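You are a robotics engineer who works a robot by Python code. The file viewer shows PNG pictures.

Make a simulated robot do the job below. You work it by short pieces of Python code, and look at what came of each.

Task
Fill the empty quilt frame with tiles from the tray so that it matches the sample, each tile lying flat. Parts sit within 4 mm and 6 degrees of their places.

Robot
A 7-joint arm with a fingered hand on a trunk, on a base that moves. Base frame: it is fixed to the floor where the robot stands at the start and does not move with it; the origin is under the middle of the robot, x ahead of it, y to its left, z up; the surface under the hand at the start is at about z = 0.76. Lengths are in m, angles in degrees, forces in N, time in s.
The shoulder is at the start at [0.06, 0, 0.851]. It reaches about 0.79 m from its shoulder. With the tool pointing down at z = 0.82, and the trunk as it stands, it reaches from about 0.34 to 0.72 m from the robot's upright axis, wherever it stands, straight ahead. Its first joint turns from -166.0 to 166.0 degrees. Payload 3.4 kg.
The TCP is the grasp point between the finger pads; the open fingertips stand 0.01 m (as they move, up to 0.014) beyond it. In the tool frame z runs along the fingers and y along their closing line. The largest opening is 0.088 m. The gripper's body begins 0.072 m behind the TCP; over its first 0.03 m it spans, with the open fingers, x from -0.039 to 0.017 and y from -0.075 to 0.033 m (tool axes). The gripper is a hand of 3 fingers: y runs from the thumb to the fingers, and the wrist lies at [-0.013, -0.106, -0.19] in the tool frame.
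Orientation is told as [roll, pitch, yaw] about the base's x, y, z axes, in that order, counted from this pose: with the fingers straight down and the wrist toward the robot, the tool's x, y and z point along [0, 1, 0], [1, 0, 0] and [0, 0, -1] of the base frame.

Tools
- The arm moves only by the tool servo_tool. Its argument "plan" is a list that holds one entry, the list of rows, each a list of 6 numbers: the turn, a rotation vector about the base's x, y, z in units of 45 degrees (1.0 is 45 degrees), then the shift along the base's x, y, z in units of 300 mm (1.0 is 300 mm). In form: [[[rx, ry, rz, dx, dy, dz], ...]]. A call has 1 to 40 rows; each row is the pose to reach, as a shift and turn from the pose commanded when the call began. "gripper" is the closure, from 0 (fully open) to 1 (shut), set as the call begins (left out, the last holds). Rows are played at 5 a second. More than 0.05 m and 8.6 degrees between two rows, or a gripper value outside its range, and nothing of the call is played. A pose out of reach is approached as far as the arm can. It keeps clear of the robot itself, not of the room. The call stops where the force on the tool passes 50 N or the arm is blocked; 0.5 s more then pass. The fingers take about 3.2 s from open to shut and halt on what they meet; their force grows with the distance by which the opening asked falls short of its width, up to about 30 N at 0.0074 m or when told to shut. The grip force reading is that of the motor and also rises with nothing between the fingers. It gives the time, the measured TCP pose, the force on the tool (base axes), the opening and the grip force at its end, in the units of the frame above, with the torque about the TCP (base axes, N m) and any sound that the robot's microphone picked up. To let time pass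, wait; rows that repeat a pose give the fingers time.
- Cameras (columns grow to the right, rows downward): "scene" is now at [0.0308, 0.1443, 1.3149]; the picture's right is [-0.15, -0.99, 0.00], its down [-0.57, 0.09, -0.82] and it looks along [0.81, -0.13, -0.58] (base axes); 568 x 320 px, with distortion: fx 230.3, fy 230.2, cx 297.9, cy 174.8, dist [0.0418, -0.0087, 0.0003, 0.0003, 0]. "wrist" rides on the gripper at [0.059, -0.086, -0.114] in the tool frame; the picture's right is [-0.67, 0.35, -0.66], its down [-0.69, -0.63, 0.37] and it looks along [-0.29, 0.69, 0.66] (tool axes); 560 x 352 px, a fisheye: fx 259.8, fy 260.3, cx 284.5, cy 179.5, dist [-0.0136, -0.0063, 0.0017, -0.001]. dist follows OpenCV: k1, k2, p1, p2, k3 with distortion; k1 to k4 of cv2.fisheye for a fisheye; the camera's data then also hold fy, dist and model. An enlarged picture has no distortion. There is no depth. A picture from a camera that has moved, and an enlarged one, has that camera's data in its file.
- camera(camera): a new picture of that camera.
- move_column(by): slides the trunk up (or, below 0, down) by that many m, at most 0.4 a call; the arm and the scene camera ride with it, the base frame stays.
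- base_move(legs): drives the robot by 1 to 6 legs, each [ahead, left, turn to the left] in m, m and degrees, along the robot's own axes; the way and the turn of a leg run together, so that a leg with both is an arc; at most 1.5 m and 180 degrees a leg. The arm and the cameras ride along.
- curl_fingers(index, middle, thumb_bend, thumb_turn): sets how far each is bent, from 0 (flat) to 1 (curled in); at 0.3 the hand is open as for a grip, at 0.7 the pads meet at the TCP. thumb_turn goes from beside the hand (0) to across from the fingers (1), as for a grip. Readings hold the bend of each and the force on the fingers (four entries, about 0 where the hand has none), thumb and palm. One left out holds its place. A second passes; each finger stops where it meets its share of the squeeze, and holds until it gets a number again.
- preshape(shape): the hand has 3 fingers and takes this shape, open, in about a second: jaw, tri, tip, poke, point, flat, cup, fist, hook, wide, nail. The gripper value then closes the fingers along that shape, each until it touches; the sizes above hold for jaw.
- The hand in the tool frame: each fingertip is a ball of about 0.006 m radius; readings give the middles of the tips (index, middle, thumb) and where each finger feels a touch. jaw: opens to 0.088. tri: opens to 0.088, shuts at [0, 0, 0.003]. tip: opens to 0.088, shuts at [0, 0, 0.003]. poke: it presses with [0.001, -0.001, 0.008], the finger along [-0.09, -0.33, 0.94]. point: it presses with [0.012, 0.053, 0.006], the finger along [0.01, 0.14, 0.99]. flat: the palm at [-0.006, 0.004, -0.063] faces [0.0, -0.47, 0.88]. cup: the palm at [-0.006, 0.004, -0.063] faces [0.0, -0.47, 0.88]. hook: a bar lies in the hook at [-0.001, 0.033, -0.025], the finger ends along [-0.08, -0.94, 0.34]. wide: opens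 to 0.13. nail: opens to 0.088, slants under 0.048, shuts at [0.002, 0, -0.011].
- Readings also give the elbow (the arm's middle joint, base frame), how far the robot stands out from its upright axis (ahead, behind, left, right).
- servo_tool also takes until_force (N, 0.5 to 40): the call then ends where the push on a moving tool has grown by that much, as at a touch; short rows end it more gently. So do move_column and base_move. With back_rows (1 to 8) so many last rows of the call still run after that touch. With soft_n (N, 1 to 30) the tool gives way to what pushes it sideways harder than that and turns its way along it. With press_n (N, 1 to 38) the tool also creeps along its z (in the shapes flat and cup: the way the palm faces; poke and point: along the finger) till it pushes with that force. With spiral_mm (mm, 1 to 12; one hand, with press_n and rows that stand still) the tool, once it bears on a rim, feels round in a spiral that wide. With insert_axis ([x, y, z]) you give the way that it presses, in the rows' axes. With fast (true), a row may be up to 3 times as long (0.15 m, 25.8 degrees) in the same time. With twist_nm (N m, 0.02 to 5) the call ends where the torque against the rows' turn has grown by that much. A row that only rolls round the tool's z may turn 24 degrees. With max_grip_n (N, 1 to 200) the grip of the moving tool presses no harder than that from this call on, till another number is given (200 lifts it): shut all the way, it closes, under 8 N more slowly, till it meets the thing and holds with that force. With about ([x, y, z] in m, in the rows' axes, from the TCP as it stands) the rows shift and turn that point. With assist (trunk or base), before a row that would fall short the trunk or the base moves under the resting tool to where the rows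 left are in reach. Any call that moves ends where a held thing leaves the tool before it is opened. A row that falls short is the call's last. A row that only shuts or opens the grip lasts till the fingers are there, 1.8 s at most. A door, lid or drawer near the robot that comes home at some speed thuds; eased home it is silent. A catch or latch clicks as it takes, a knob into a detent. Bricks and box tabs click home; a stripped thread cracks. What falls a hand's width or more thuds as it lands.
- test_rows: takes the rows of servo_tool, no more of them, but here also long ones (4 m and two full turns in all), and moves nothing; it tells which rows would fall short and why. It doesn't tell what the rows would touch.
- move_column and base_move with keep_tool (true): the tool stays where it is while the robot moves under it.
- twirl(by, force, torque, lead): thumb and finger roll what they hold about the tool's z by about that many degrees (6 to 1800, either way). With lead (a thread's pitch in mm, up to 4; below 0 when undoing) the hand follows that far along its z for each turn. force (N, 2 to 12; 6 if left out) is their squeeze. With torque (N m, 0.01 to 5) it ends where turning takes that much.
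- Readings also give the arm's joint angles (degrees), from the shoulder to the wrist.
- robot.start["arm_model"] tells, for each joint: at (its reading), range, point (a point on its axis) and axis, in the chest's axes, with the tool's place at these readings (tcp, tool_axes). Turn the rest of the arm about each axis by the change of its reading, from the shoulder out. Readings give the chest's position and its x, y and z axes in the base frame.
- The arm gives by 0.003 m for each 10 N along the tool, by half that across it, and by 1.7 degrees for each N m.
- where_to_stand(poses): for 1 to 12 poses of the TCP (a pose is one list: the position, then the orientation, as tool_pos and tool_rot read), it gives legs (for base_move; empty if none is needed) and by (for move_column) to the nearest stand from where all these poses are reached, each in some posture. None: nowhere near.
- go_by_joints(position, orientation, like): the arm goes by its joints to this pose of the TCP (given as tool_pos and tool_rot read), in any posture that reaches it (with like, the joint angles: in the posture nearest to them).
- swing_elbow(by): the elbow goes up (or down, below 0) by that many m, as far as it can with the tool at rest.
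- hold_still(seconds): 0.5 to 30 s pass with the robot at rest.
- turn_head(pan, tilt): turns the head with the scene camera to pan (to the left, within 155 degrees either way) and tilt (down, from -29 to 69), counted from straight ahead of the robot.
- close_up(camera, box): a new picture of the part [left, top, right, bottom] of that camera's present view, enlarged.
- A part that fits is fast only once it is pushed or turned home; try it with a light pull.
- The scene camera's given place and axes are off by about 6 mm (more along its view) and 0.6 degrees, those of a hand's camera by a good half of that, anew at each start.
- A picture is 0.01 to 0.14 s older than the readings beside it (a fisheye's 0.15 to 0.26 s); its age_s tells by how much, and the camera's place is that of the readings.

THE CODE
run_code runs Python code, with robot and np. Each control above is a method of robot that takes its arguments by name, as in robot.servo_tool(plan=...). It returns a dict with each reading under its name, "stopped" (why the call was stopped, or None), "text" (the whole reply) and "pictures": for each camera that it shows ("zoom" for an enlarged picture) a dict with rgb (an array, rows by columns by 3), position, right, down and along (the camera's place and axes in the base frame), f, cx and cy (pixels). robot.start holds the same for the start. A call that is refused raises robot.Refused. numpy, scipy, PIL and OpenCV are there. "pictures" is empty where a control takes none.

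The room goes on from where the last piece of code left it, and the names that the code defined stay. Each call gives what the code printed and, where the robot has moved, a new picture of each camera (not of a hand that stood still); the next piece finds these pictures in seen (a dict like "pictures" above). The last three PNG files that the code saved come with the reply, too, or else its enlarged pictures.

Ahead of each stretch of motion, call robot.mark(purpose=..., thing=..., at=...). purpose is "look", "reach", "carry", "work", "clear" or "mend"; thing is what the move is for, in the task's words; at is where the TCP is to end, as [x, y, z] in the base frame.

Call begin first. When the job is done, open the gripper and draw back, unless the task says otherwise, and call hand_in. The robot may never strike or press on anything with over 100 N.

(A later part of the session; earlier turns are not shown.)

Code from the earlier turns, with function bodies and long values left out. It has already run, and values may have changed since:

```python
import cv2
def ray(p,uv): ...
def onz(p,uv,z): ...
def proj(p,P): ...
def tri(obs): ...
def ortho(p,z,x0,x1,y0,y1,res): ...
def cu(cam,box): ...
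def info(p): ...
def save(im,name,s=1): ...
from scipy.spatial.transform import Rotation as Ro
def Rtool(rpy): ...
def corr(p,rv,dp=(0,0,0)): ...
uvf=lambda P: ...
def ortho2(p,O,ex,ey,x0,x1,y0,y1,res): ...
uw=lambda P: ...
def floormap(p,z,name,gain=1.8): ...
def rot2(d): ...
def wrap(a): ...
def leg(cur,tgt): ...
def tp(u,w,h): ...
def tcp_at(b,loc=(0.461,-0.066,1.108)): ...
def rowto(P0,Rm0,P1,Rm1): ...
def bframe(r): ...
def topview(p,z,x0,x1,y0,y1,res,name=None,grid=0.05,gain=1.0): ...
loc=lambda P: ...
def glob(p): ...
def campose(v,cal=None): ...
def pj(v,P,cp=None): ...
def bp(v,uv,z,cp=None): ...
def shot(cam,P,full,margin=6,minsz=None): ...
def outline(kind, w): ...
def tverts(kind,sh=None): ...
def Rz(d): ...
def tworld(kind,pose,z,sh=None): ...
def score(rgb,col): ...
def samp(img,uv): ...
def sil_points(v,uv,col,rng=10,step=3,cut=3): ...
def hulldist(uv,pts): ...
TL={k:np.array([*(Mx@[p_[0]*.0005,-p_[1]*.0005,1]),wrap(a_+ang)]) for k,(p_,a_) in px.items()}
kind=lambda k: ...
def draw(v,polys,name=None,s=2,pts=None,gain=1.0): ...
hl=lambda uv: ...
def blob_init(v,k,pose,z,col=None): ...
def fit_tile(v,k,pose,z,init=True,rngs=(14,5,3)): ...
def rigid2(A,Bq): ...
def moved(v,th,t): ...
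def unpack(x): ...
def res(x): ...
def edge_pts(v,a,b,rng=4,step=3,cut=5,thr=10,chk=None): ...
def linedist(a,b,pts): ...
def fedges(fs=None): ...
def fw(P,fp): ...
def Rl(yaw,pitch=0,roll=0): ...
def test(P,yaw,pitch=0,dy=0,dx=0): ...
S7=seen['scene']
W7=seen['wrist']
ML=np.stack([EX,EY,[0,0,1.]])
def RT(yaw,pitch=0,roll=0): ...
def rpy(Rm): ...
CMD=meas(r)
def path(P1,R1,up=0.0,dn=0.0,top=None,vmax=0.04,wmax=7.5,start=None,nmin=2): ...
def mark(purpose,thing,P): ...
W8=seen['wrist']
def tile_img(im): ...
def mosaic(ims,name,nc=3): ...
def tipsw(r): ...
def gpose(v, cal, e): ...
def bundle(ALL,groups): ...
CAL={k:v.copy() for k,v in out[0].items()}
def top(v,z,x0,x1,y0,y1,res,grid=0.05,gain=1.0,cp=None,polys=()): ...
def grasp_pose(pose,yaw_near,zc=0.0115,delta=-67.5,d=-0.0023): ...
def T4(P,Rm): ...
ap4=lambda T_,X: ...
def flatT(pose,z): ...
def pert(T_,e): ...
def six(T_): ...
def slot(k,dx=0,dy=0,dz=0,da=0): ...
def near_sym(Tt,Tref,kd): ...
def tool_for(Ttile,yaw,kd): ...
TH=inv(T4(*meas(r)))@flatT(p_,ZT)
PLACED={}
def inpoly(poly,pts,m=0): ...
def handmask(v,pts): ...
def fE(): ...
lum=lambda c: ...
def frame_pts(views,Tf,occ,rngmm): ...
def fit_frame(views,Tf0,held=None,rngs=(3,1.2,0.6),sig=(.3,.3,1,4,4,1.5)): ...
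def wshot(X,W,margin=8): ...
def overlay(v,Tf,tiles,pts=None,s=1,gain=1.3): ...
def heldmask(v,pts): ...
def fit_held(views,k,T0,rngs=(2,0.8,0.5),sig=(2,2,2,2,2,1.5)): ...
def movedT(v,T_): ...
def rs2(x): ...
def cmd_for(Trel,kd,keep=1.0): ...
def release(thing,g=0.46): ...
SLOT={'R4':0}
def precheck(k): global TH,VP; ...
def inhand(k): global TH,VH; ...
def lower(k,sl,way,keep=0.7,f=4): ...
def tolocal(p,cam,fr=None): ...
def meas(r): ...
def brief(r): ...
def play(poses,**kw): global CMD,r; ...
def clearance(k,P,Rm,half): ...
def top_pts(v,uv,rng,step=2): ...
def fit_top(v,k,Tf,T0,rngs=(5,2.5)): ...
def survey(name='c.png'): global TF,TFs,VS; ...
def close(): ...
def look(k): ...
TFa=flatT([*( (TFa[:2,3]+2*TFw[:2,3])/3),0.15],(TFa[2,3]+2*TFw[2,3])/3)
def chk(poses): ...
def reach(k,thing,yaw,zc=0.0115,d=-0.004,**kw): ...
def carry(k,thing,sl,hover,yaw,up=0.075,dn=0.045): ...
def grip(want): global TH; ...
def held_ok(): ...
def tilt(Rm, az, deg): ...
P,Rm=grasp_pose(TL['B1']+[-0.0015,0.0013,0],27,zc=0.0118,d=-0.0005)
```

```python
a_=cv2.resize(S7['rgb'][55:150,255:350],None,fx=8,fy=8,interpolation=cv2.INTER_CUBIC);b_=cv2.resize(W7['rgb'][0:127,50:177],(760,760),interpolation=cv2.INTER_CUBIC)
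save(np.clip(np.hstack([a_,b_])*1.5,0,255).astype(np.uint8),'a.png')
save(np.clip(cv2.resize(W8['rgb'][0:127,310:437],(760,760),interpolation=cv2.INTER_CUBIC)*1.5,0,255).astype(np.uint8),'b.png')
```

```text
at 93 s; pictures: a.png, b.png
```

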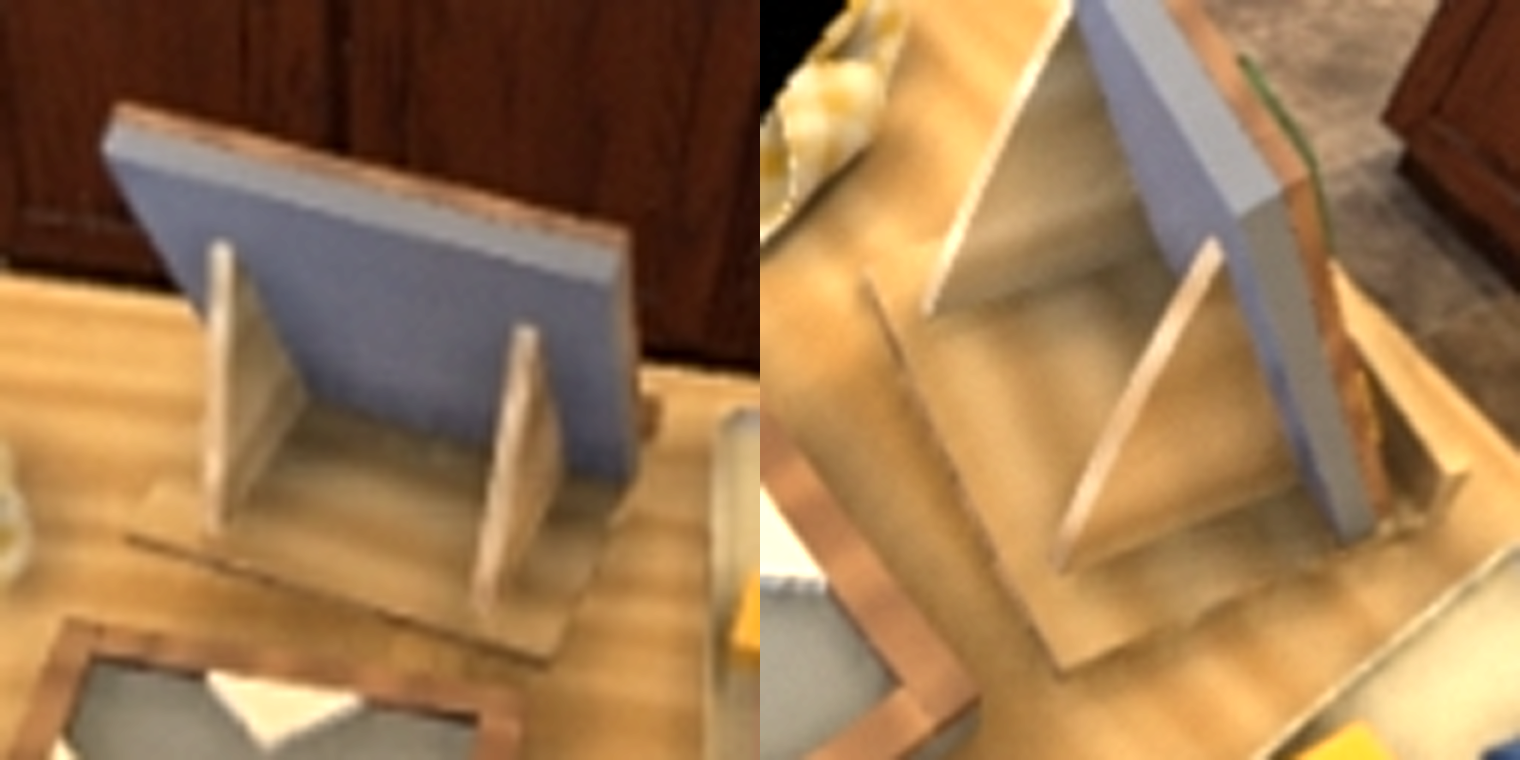

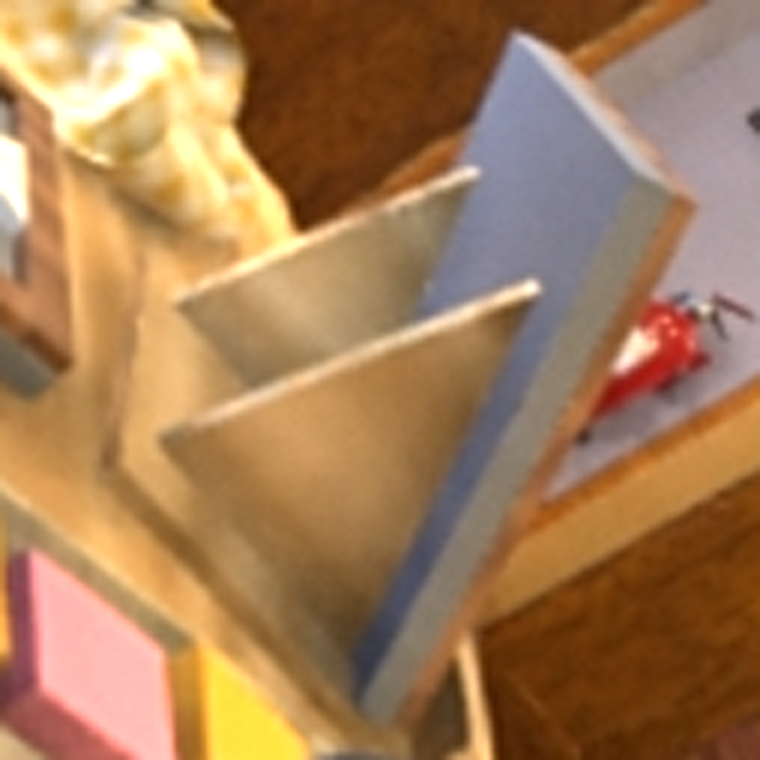

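```python
cS=corr(S7,CAL['scene'][:3],CAL['scene'][3:]*1e-3);cW7=corr(W7,CAL['wrist'][:3],CAL['wrist'][3:]*1e-3);cW8=corr(W8,CAL['wrist'][:3],CAL['wrist'][3:]*1e-3)
fs_=lambda u,v:(cS,np.array([255+u/8-.5,55+v/8-.5]));f7=lambda u,v:(cW7,np.array([50+(u-760)/5.984-.5,v/5.984-.5]));f8=lambda u,v:(cW8,np.array([310+u/5.984-.5,v/5.984-.5]))
EP={}
for n_,o in dict(tr=[fs_(612,284),f7(1236,218),f8(640,174)],tl=[fs_(103,153),f8(513,33)],br=[fs_(622,484),f7(1342,547),f8(357,705)],sr0=[fs_(483,612),f7(1060,568),f8(165,440)],sr1=[fs_(526,326),f7(1213,240),f8(535,285)],sl0=[fs_(214,532),f7(928,315),f8(178,302)],sl1=[fs_(222,242),f8(475,172)],b0=[fs_(548,658),f7(1065,668),f8(112,468)]).items():
    X,e=tri(o);EP[n_]=loc(X);print(n_,EP[n_],e)
seg=lambda a,b,n=25:a+(b-a)*np.linspace(0,1,n)[:,None]
EAS=np.vstack([seg(EP['tr']+(EP['tl']-EP['tr'])*t,EP['br']+(EP['tl']-EP['tr'])*t)+o for t in np.linspace(0,1,15) for o in ([0,0,0],[0.027,-0.005,0.012])]+[seg(EP['sr0'],EP['sr1']),seg(EP['sl0'],EP['sl1'])])
HS=np.array([[0,.05,-.01,.018],[0,.048,-.04,.022],[0,.035,-.07,.028],[0,0,-.09,.04],[0,-.05,-.01,.012],[0,-.04,-.06,.03],[-.01,-.04,-.12,.05],[-.013,-.07,-.15,.055],[-.013,-.106,-.19,.06],[.062,-.09,-.12,.028]])
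def easel_gap(pp):
    best=1
    for (Pa,Ra),(Pb,Rb) in zip([CMD]+pp[:-1],pp):
        for t in (0.33,0.66,1):
            X=(1-t)*(Pa+HS[:,:3]@Ra.T)+t*(Pb+HS[:,:3]@Rb.T);best=min(best,(np.linalg.norm(X[:,None]-EAS,axis=2).min(1)-HS[:,3]).min())
    return round(best,3)
def path(P1,R1,up=0.0,dn=0.0,vmax=0.04,wmax=7.5,start=None,nmin=2,bow=(0,0)):
    P0,R0_=start or CMD;P1=np.array(P1,float);ez=np.array([0,0,1.]);u=np.linspace(0,1,600)[:,None]
    if up or dn:
        cs=[P0,P0+ez*up*.6,P0+ez*up,P1+ez*dn,P1+ez*dn*.6,P1]
        bn=[c*u**i*(1-u)**(5-i) for i,c in enumerate([1,5,10,10,5,1])]
        X=sum(b*c for b,c in zip(bn,cs));w=(bn[3]+bn[4]+bn[5])[:,0]
    else: X=P0+u*(P1-P0);w=u[:,0]
    X=X+(4*w*(1-w))[:,None]*[bow[0],bow[1],0]
    rv=Ro.from_matrix(R1@R0_.T).as_rotvec(degrees=True)
    c=np.r_[0,np.cumsum(np.maximum(np.linalg.norm(np.diff(X,axis=0),axis=1)/vmax,np.diff(w)*np.linalg.norm(rv)/wmax))]+u[:,0]*1e-9
    n=nmin
    while True:
        i=np.arange(n);sp=np.minimum(1,np.minimum((i+1)/3,(n-i)/3.5))
        if sp.sum()>=c[-1]: break
        n+=1
    ss=np.cumsum(sp)/sp.sum()*c[-1]
    return [(np.array([np.interp(s,c,X[:,j]) for j in range(3)]),Ro.from_rotvec(rv*np.interp(s,c,w),degrees=True).as_matrix()@R0_) for s in ss]
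PG,RG=grasp_pose(TL['B1']+[-0.0015,0.0013,0],27,zc=0.0103,d=-0.001)
P1=PG-RG[:,1]*0.018;R1_=tilt(RG,0,3.5)
for bow in ((0,0),(-0.03,-0.045)):
    pp=path(P1,R1_,up=0.06,dn=0.06,bow=bow);print(bow,easel_gap(pp),len(pp));chk(pp)
print([(p[0]*1e3).round().tolist() for p in pp])
```

```text
tr [0.6282 0.206  0.9602] [array([-0.1,  0.2]), array([ 1.3, -0.3]), array([-0.6, -0.6])]
tl [0.6682 0.4195 0.9597] [array([-0.1,  0.2]), array([0.3, 0. ])]
br [0.7346 0.19   0.7721] [array([0.1, 0.5]), array([ 0.7, -1. ]), array([-0.4, -0.3])]
sr0 [0.6346 0.2435 0.7732] [array([ 0., -0.]), array([ 0.1, -0.1]), array([-0.2, -0.1])]
sr1 [0.6633 0.241  0.91  ] [array([-0.3,  0.3]), array([1.1, 0.2]), array([-0. , -0.6])]
sl0 [0.66   0.381  0.7723] [array([0. , 0.1]), array([ 0.5, -0.3]), array([-0.4, -0.2])]
sl1 [0.6912 0.3784 0.9093] [array([-0.2,  0.4]), array([0.6, 0.1])]
b0 [0.6142 0.2102 0.7678] [array([-0.3,  0.5]), array([0.5, 0.3]), array([ 0.9, -0.2])]
(0, 0) 0.01 14
every row is in reach
(-0.03, -0.045) 0.06 14
every row is in reach
[[427.0, 302.0, 803.0], [435.0, 283.0, 818.0], [452.0, 250.0, 827.0], [472.0, 217.0, 831.0], [495.0, 185.0, 833.0], [521.0, 156.0, 834.0], [549.0, 130.0, 833.0], [580.0, 106.0, 831.0], [613.0, 86.0, 828.0], [648.0, 70.0, 824.0], [685.0, 58.0, 816.0], [715.0, 50.0, 805.0], [729.0, 47.0, 789.0], [730.0, 47.0, 778.0]]
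at 93 s; pictures: scene, wrist
```

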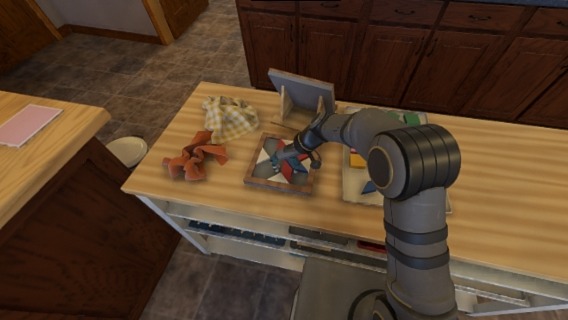

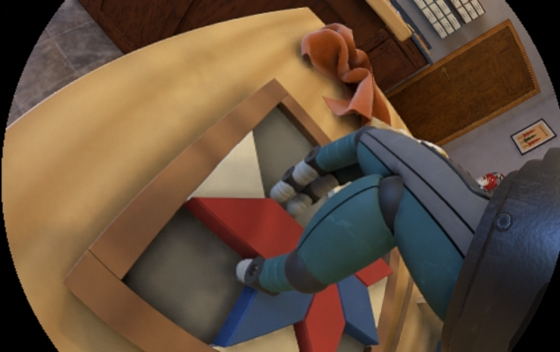

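```python
pp=path(P1+[0,0,0.012],R1_,up=0.075,dn=0.06,bow=(-0.03,-0.045))+[(P1+[0,0,0.004],R1_),(P1,R1_)];print(easel_gap(pp))
if chk(pp):
    mark("reach","blue diamond tile",P1);play(pp,gripper=0.0);precheck('B1');survey()
```

```text
0.057
every row is in reach
t 96.5 stop None P [732.1  45.  779.8] rpy [-1.4 -3.2 26.9] err [ 1.9 -2.2  1.5] [ 0.19 -0.08 -0.06] F [ 0.  -0.3  0.3] w 0.081 gf 0.1 [0.1, 0.1, 0.0, 0.0, 0.0, 0.0] 
  tips [[0.0051, 0.0472, 0.0027], [-0.0102, 0.0499, 0.0039], [0.0004, -0.0499, 0.0008]] q [-2.9, 79.6, -22.1, 21.1, 48.1, 47.9, -44.3] trunk [-0.439, 0.151] {"joints allow a turn about the tool's z of": [60.0, 0.0]}
 seen [-2.07 -0.03  0.24  0.14] med 0.07 201 in hand [   0.44   15.65   14.03 -177.73    2.67  -22.68]
 frame shift [ 0.05  0.05 -0.02] 0.12
  R4 0 off [-0.74  0.26] 0.38 [20, 22, 20, 21] 0.13
  B3 7 off [-1.41  1.02] -0.32 [24, 21, 25, 20] 0.07
  R1 6 off [0.25 0.52] -0.46 [26, 25, 26, 24] 0.15
  B2 5 off [1.42 1.01] -0.22 [24, 26, 23, 27] 0.08
  R3 4 off [-1.08 -0.19] 0.3 [23, 23, 22, 24] 0.18
at 98 s; pictures: scene, wrist, b.png, c.png
```

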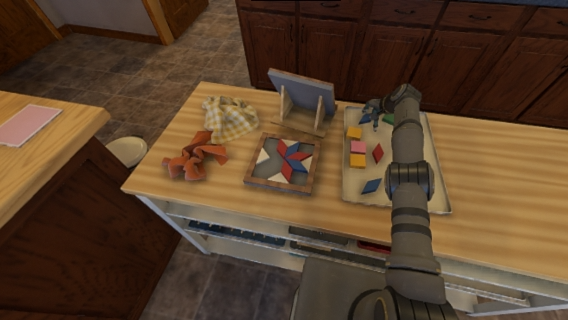

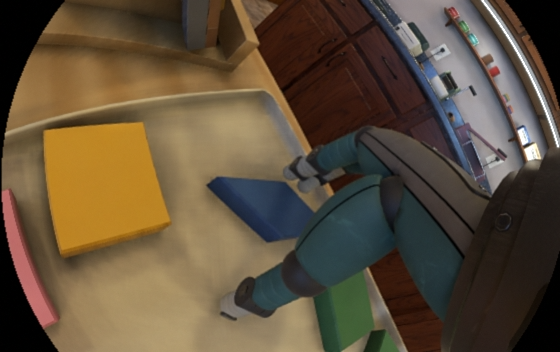

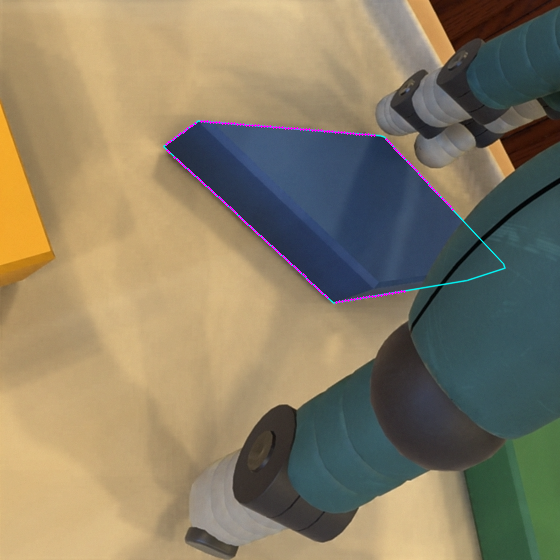

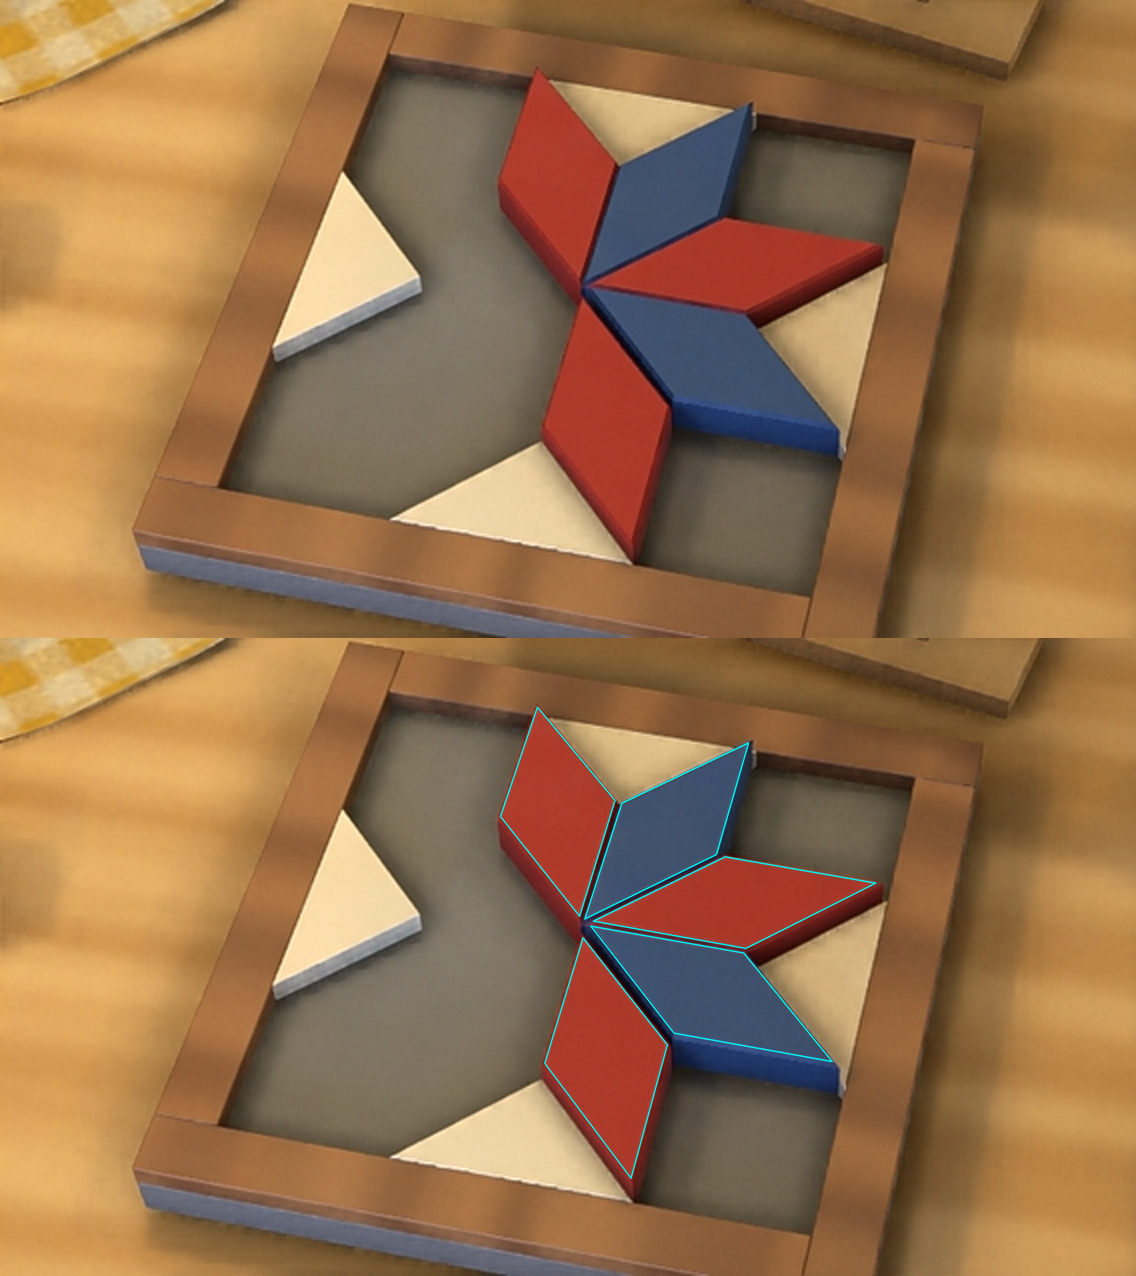

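```python
Tt=T4(*CMD)@TH;R2_=RT(27.1)
P2=Tt[:3,3]-R2_[:,1]*0.032-R2_[:,0]*0.0006+[0,0,0.0155]
pp=path(P2,R2_,nmin=7)
play(pp+[pp[-1]]*5,gripper=1.0,max_grip_n=8)
TH=T4([0.0005,-0.002,0.0155],Ro.from_euler('xyz',[180,0,-22.3],degrees=True).as_matrix());inhand('B1')
```

```text
t 102.8 stop None P [718.8  38.4 782.4] rpy [-0.1  0.1 27.2] err [ 2.2 -1.2  1.8] [-0.1  0.1  0.1] F [-0.1  0.1 -0.1] w 0.0449 gf 8.3 [0.0, 4.8, 0.1, 0.0, 4.7, 0.0] 
  tips [[0.0044, 0.0393, 0.0048], [-0.0103, 0.0201, 0.0035], [0.0007, -0.023, 0.0026]] q [-3.1, 76.7, -22.2, 25.2, 47.4, 50.9, -44.8] trunk [-0.439, 0.151] {'mean force': [-0.02, 0.04, 0.05], 'touch': [None, [-0.0098, 0.0167, 0.003], [0.0005, -0.0177, 0.0016]], "joints allow a turn about the tool's z of": [60.0, 0.0]}
 held [  0.72   2.84 -14.86   0.04   3.14   0.76] sd [0.53 0.8  0.52 0.4  0.09 0.44] [(114, 0.021)]
 in hand [   3.28   -0.53   14.74 -178.37    2.43   -7.4 ]
at 103 s; pictures: scene, wrist, b.png
```

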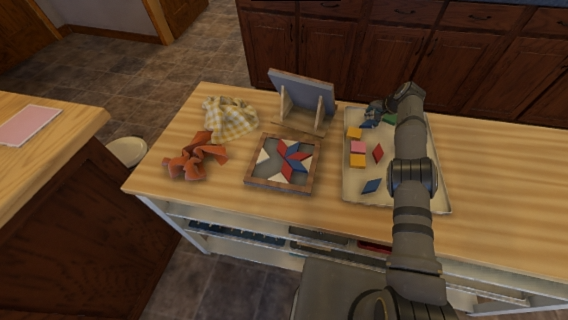

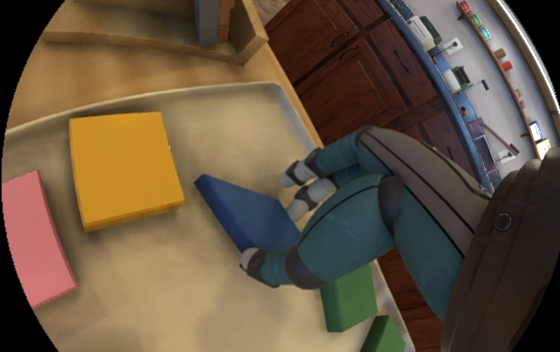

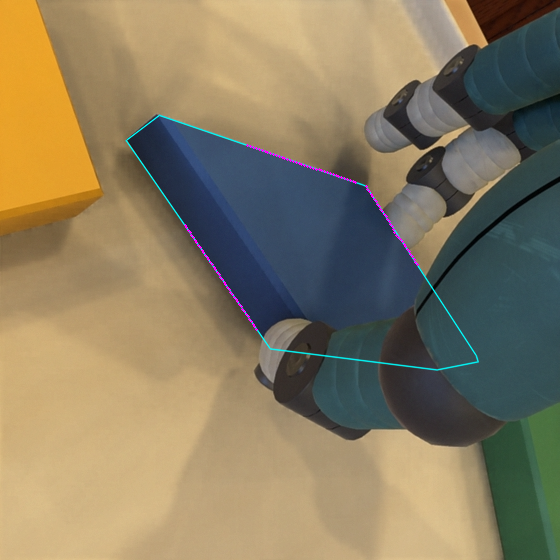

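```python
T_=T4(*CMD)@TH;TL['B1']=np.array([T_[0,3],T_[1,3],six(T_)[5]]);precheck('B1');T_=T4(*CMD)@TH;TL['B1']=np.array([T_[0,3],T_[1,3],six(T_)[5]]);print(TL['B1'],T_[2,3])
P,Rm=grasp_pose(TL['B1'],12,d=-0.001);P[2]=T_[2,3]+0.0155
mark("mend","blue diamond tile",P)
play([CMD]*2+path(P,Rm,nmin=4),gripper=0.40);precheck('B1')
```

```text
seen [ 1.21  0.25 -1.41 -0.41] med 0.23 190 in hand [  2.95   0.66  16.05 180.     0.    -5.99]
[  0.7158   0.0425 123.09  ] 0.7645537576291056
t 105.7 stop None P [718.2  39.4 781.1] rpy [ 0.2  0.  10.7] err [ 1.7 -2.2  1. ] [0.2  0.   0.11] F [-0.2  0.8  0.5] w 0.0539 gf 0.1 [0.0, 0.0, 0.0, 0.0, 0.0, 0.0] 
  tips [[0.0055, 0.0329, 0.0043], [-0.01, 0.0333, 0.0032], [-0.0002, -0.0325, 0.0027]] q [-11.4, 69.0, -28.1, 42.0, 45.2, 39.2, -28.9] trunk [-0.439, 0.151] {"joints allow a turn about the tool's z of": [40.0, -20.0]}
 seen [ 0.08 -0.26  1.81  0.36] med 0.06 177 in hand [  0.73  -0.47  14.73 180.     0.   -24.31]
at 106 s; pictures: scene, wrist, b.png
```

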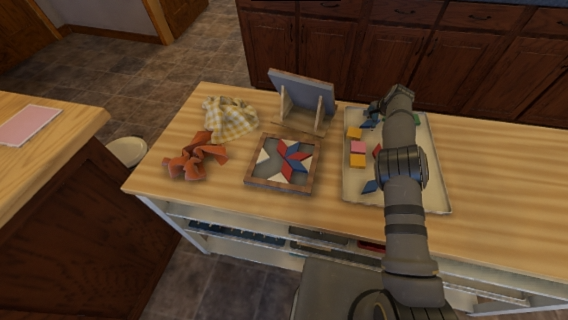

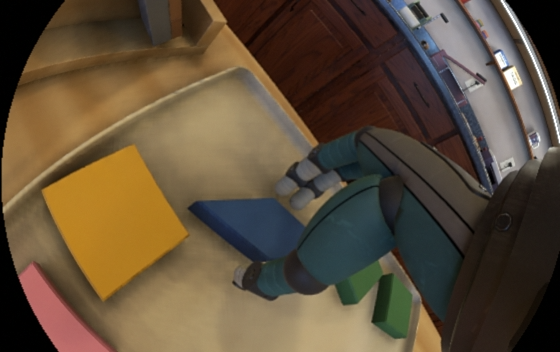

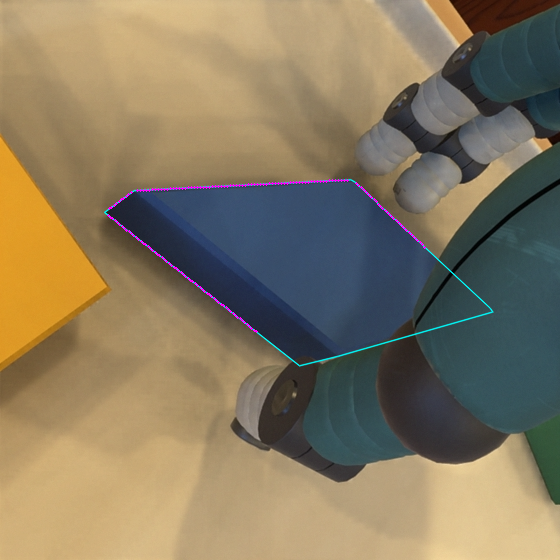

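```python
def carry(k,thing,sl,hover,yaw,up=0.075,dn=0.045,bow=(0,0)):
    P,Rm=tool_for(TFa@hover,yaw,kind(k))
    st=(CMD[0]+[0,0,0.003],CMD[1]);pp=[st]+path(P+[0,0,0.004],Rm,up=up,dn=dn,start=st,bow=bow)+[(P,Rm)]
    g=easel_gap(pp);print('easel gap',g)
    if g<0.025 or not chk(pp): return
    mark("carry",thing,tool_for(TFa@slot(sl),yaw,kind(k))[0]);play(pp)
    rel=look(k);print(' goal',six(slot(sl)));return rel
close();inhand('B1')
if held_ok(): rel=carry('B1',"blue diamond tile",3,slot(3,dx=0.001,dy=0.003,dz=0.020),45,bow=(-0.025,-0.04))
```

```text
t 107.4 stop None P [718.3  38.9 781.1] rpy [ 0.2  0.  10.7] err [ 1.8 -2.6  1. ] [0.2  0.   0.11] F [-0.  -0.6 -0.4] w 0.0311 gf 7.7 [5.0, 3.0, 0.0, 0.0, 8.0, 0.0] 
  tips [[0.0042, 0.0195, 0.0028], [-0.0102, 0.0205, 0.0034], [-0.0005, -0.0236, 0.0019]] q [-11.4, 69.1, -28.1, 41.9, 45.2, 39.3, -28.9] trunk [-0.439, 0.151] {'mean force': [0.05, -0.28, -0.09], 'touch': [[0.0049, 0.0156, 0.003], [-0.0104, 0.0154, 0.003], [0.0008, -0.0202, 0.0016]], "joints allow a turn about the tool's z of": [40.0, -20.0]}
 held [-0.26  0.33 -1.71 -2.01  0.51 -0.52] sd [0.23 0.23 0.1  0.12 0.07 0.15] [(182, 0.009)]
 in hand [   1.6    -2.36   15.26 -179.58   -0.03  -22.59]
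easel gap 0.045
every row is in reach
t 111.3 stop None P [427.6 341.1 812.7] rpy [ 0.6 -0.4 45.3] err [-0.4  0.4  0.7] [ 0.41 -0.02  0.24] F [ 0.  -0.4  0.5] w 0.0303 gf 8.5 [4.5, 3.5, 0.1, 0.1, 8.0, 0.0] 
  tips [[0.0047, 0.0211, 0.004], [-0.0094, 0.0197, 0.0027], [0.0003, -0.0236, 0.0037]] q [-51.4, 26.2, -13.5, 106.7, 42.0, 13.3, -42.1] trunk [-0.439, 0.151] {'touch': [[0.0052, 0.0163, 0.0041], [-0.009, 0.0165, 0.0034], [-0.0006, -0.0202, 0.0026]], "joints allow a turn about the tool's z of": [130.0, -120.0]}
 held [-0.21 -0.93 -0.16 -0.33 -0.51  0.41] sd [0.21 0.27 0.11 0.13 0.07 0.17] [(183, 0.01)]
 frame wrist [-0.16 -0.1  -0.14  0.4  -0.32 -0.24] sd [0.03 0.1  0.02 0.07 0.03 0.04] n 146 med 0.012
 tile in frame [-44.65  21.25  20.79  -0.27   0.78 157.48]  in hand [   1.48   -2.95   14.84 -179.74   -0.97  -22.43]
 goal [-44.9  18.6   0.    0.    0.  157.5]
at 111 s; pictures: scene, wrist, b.png, a.png
```

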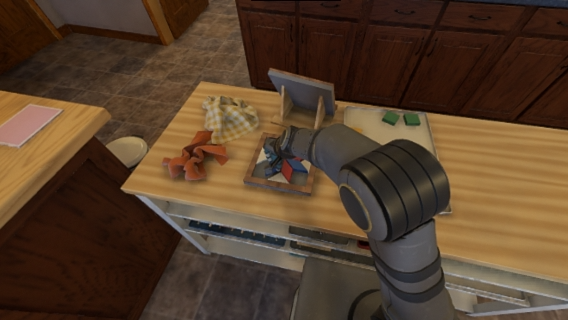

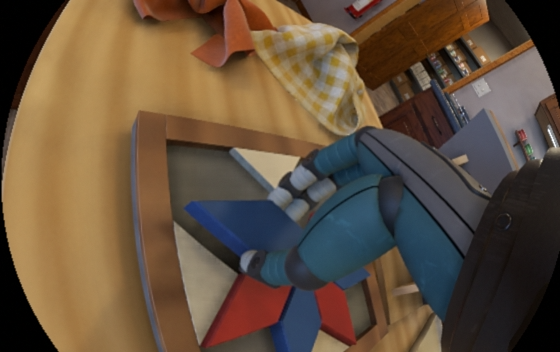

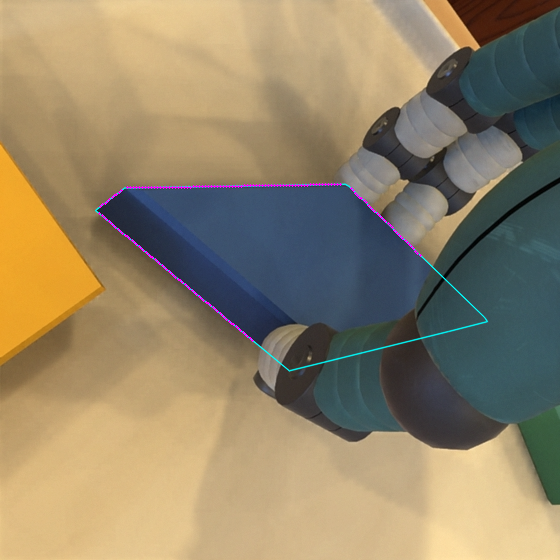

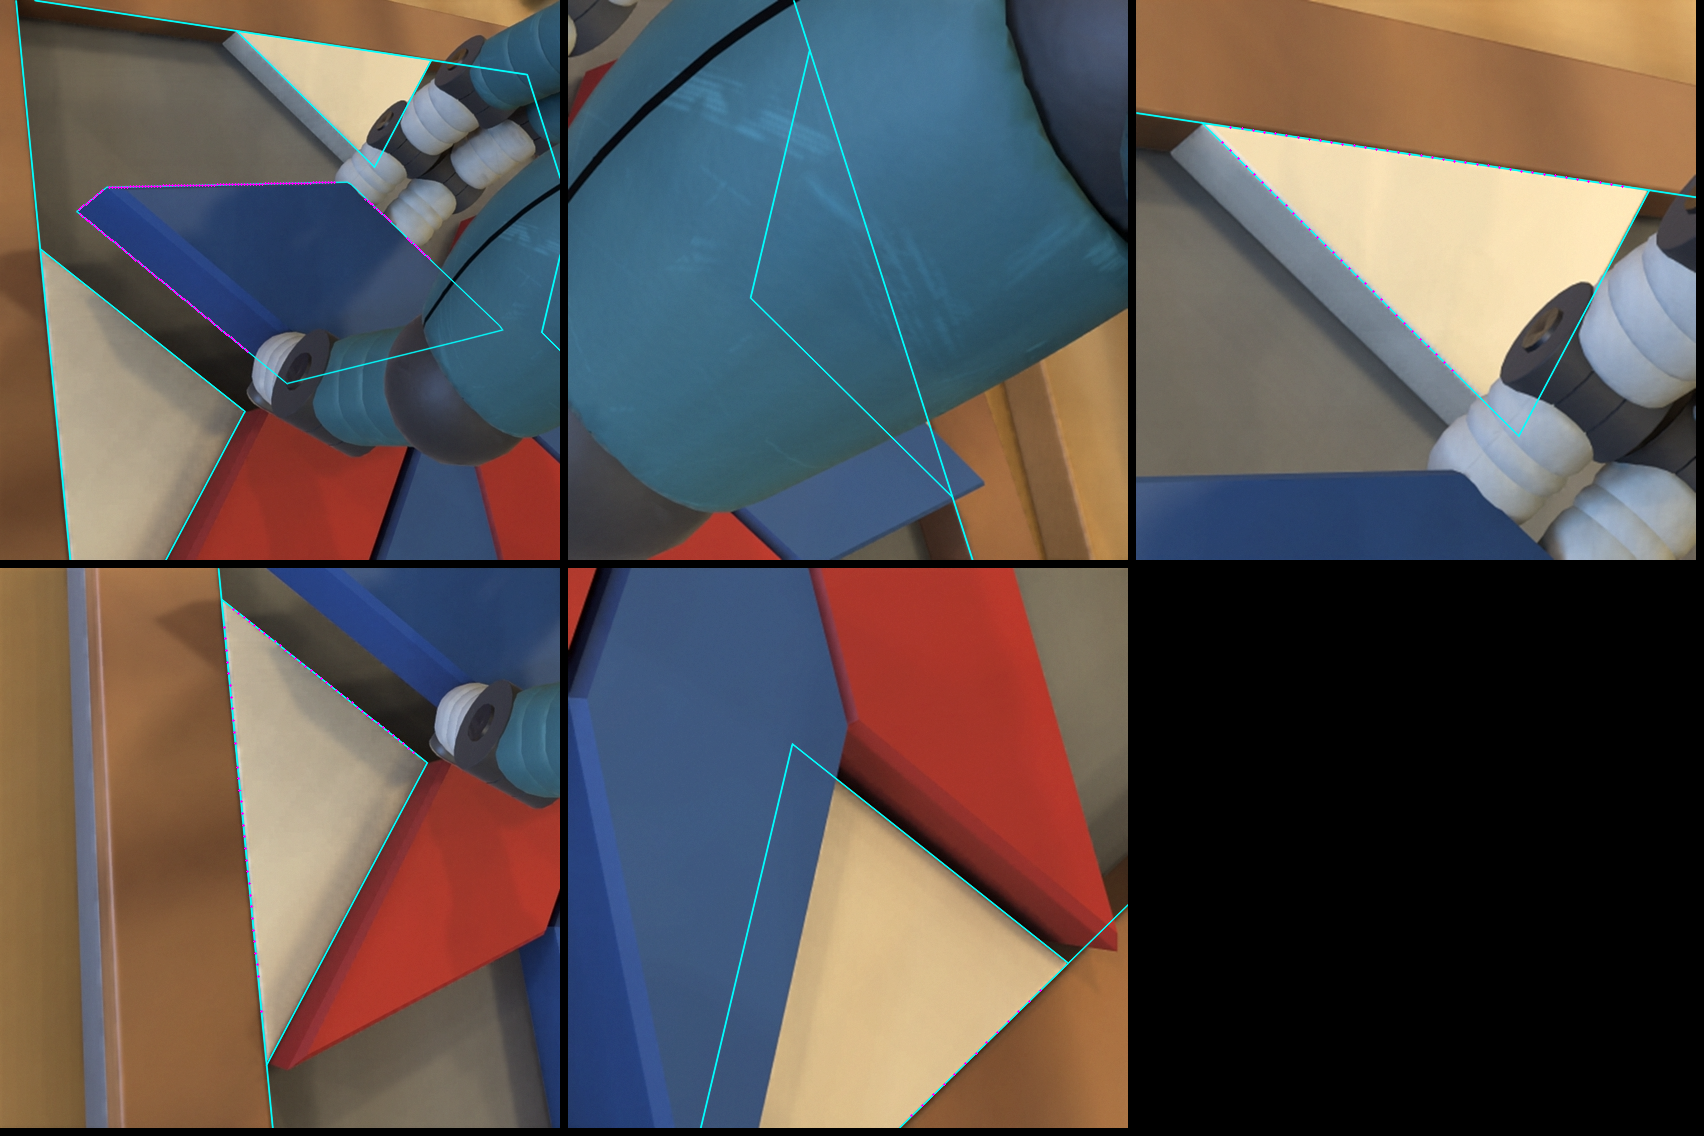

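```python
rel=lower('B1',3,[(0.2,2.4,15),(0.0,2.0,9),(-0.1,1.7,4.5),(-0.5,0.1,2.3)])
```

```text
t 112.6 stop None P [429.4 337.2 793.8] rpy [ 0.6  0.  45.2] err [ 1.8 -0.8  0.3] [-0.22 -0.17  0.12] F [-0.4  0.9 -0.3] w 0.0303 gf 7.8 [4.5, 3.5, 0.0, 0.0, 8.0, 0.0] 
  tips [[0.0047, 0.0211, 0.004], [-0.0094, 0.0197, 0.0027], [0.0003, -0.0236, 0.0037]] q [-47.0, 28.2, -8.9, 107.1, 44.4, 11.0, -45.8] trunk [-0.439, 0.151] {'touch': [[0.0054, 0.0162, 0.0044], [-0.0093, 0.0155, 0.0035], [0.0002, -0.0198, 0.0022]], "joints allow a turn about the tool's z of": [130.0, -120.0]}
 held [ 1.17 -2.9  -0.86  2.22  1.05 -2.55] sd [0.24 0.32 0.12 0.13 0.07 0.17] [(178, 0.017)]
 frame wrist [ 0.03  0.16 -0.19  0.24 -0.94 -0.42] sd [0.15 0.12 0.09 0.11 0.17 0.05] n 104 med 0.012
 tile in frame [-43.04  20.33  -0.33  -2.14   2.53 156.64]  in hand [  0.61  -0.63  17.37 178.04  -3.19 -21.53]
 goal [-44.9  18.6   0.    0.    0.  157.5]
at 113 s; pictures: scene, wrist, a.png
```

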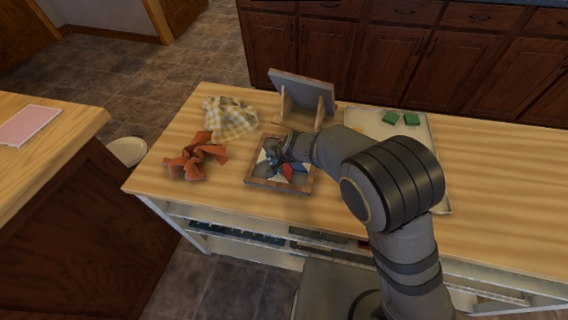

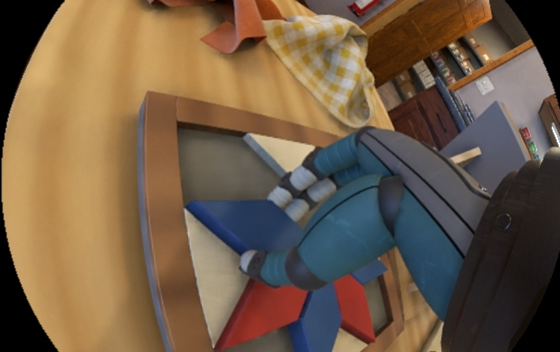

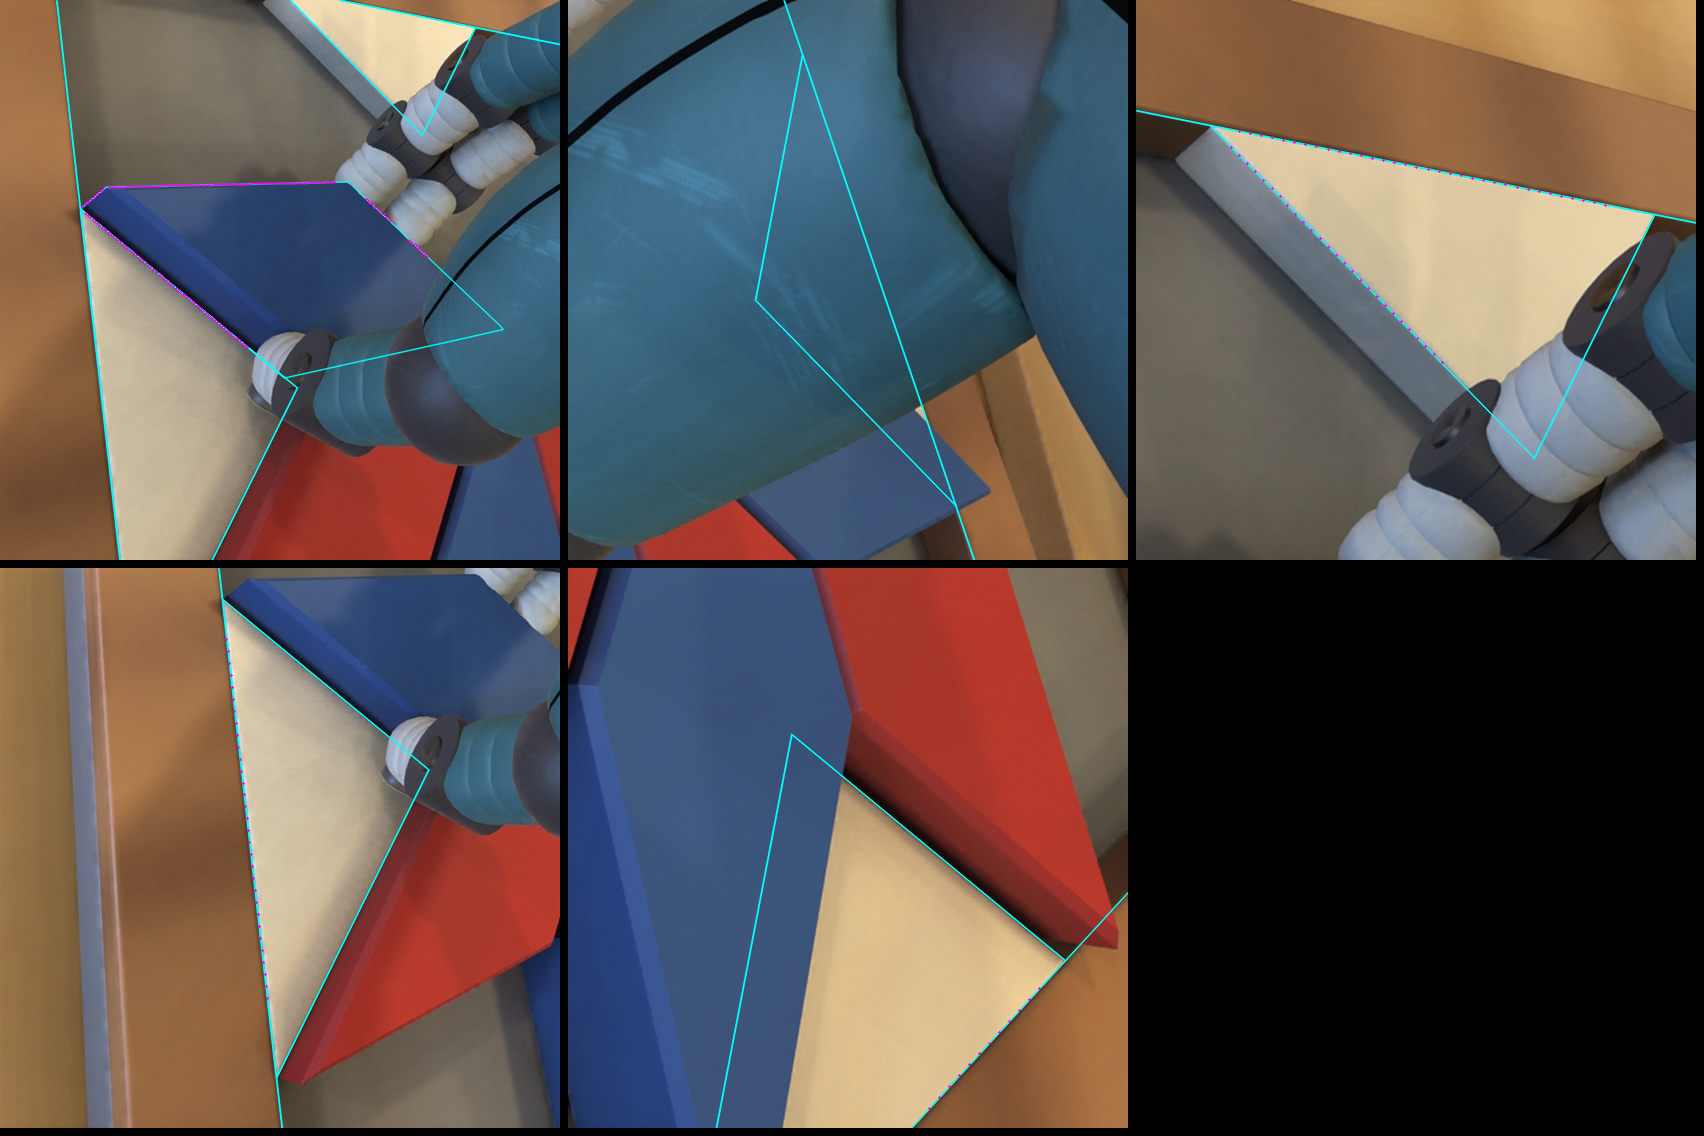

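```python
TL['P1']=np.array([0.585,0.0785,91.])
def reach(k,thing,yaw,zc=0.0115,d=-0.004,bow=(0,0),**kw):
    P,Rm=grasp_pose(TL[k],yaw,zc=zc,d=d);P=P+[-0.001,0.0011,0.0004];clearance(k,P,Rm,0.030)
    pp=path(P+[0,0,0.004],Rm,up=0.07,dn=0.075,bow=bow)+[(P,Rm)];g=easel_gap(pp);print('easel gap',g)
    if g>0.025 and chk(pp):
        mark("reach",thing,P);play(pp,**kw);precheck(k)
release("blue diamond tile");PLACED['B1']=slot(3);SLOT['B1']=3
reach('R2',"red diamond tile",66,zc=0.0118,d=-0.0003);survey()
```

```text
t 113.8 stop None P [429.1 337.3 793.6] rpy [ 0.6  0.  45.2] err [ 1.5 -0.7  0.1] [-0.22 -0.17  0.12] F [-0.  -1.2  0.3] w 0.0482 gf 0.1 [0.1, 0.0, 0.1, 0.0, 0.0, 0.0] 
  tips [[0.0045, 0.0302, 0.0038], [-0.0085, 0.0287, 0.0023], [-0.0004, -0.0316, 0.0031]] q [-47.0, 28.2, -8.8, 107.1, 44.5, 10.9, -45.8] trunk [-0.439, 0.151] {'mean force': [-0.02, 0.15, 0.28], "joints allow a turn about the tool's z of": [130.0, -120.0]}
[[('R2', 6.1), ('P1', 7.0)], [('R2', 6.1), ('P1', 13.1)], [('R2', 5.4), ('V1', 40.4)], [('R2', 8.9), ('V1', 38.2)]]
easel gap 0.081
every row is in reach
t 117.3 stop None P [575.8  10.7 781.2] rpy [ 0.1 -0.2 66.2] err [ 1.8 -0.4  1. ] [ 0.1  -0.2   0.13] F [-0.7 -1.   0. ] w 0.0476 gf 0.1 [0.1, 0.1, 0.0, 0.1, 0.0, 0.1] 
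  tips [[0.0045, 0.0302, 0.0038], [-0.0085, 0.0287, 0.0023], [-0.0004, -0.03, 0.0032]] q [4.6, 48.5, -9.4, 75.4, 52.5, 59.5, -105.8] trunk [-0.439, 0.151] {"joints allow a turn about the tool's z of": [180.0, -40.0]}
 seen [-0.92 -0.51 -0.23 -0.19] med 0.08 177 in hand [ -0.42  -1.94  15.39 180.     0.   -22.27]
 frame shift [ 0.04  0.05 -0.02] 0.12
  R4 0 off [-0.84  0.27] 0.46 [20, 22, 20, 21] 0.05
  B3 7 off [-1.39  1.03] -0.34 [24, 21, 25, 20] 0.05
  R1 6 off [0.24 0.52] -0.49 [26, 25, 26, 24] 0.19
  B2 5 off [1.38 0.94] -0.16 [24, 26, 23, 27] 0.07
  R3 4 off [-0.94 -0.15] 0.39 [23, 23, 22, 24] 0.21
  B1 3 off [ 0.1  -0.13] -0.05 [27, 22, 26, 23] 0.08
at 117 s; pictures: scene, wrist, b.png, c.png
```

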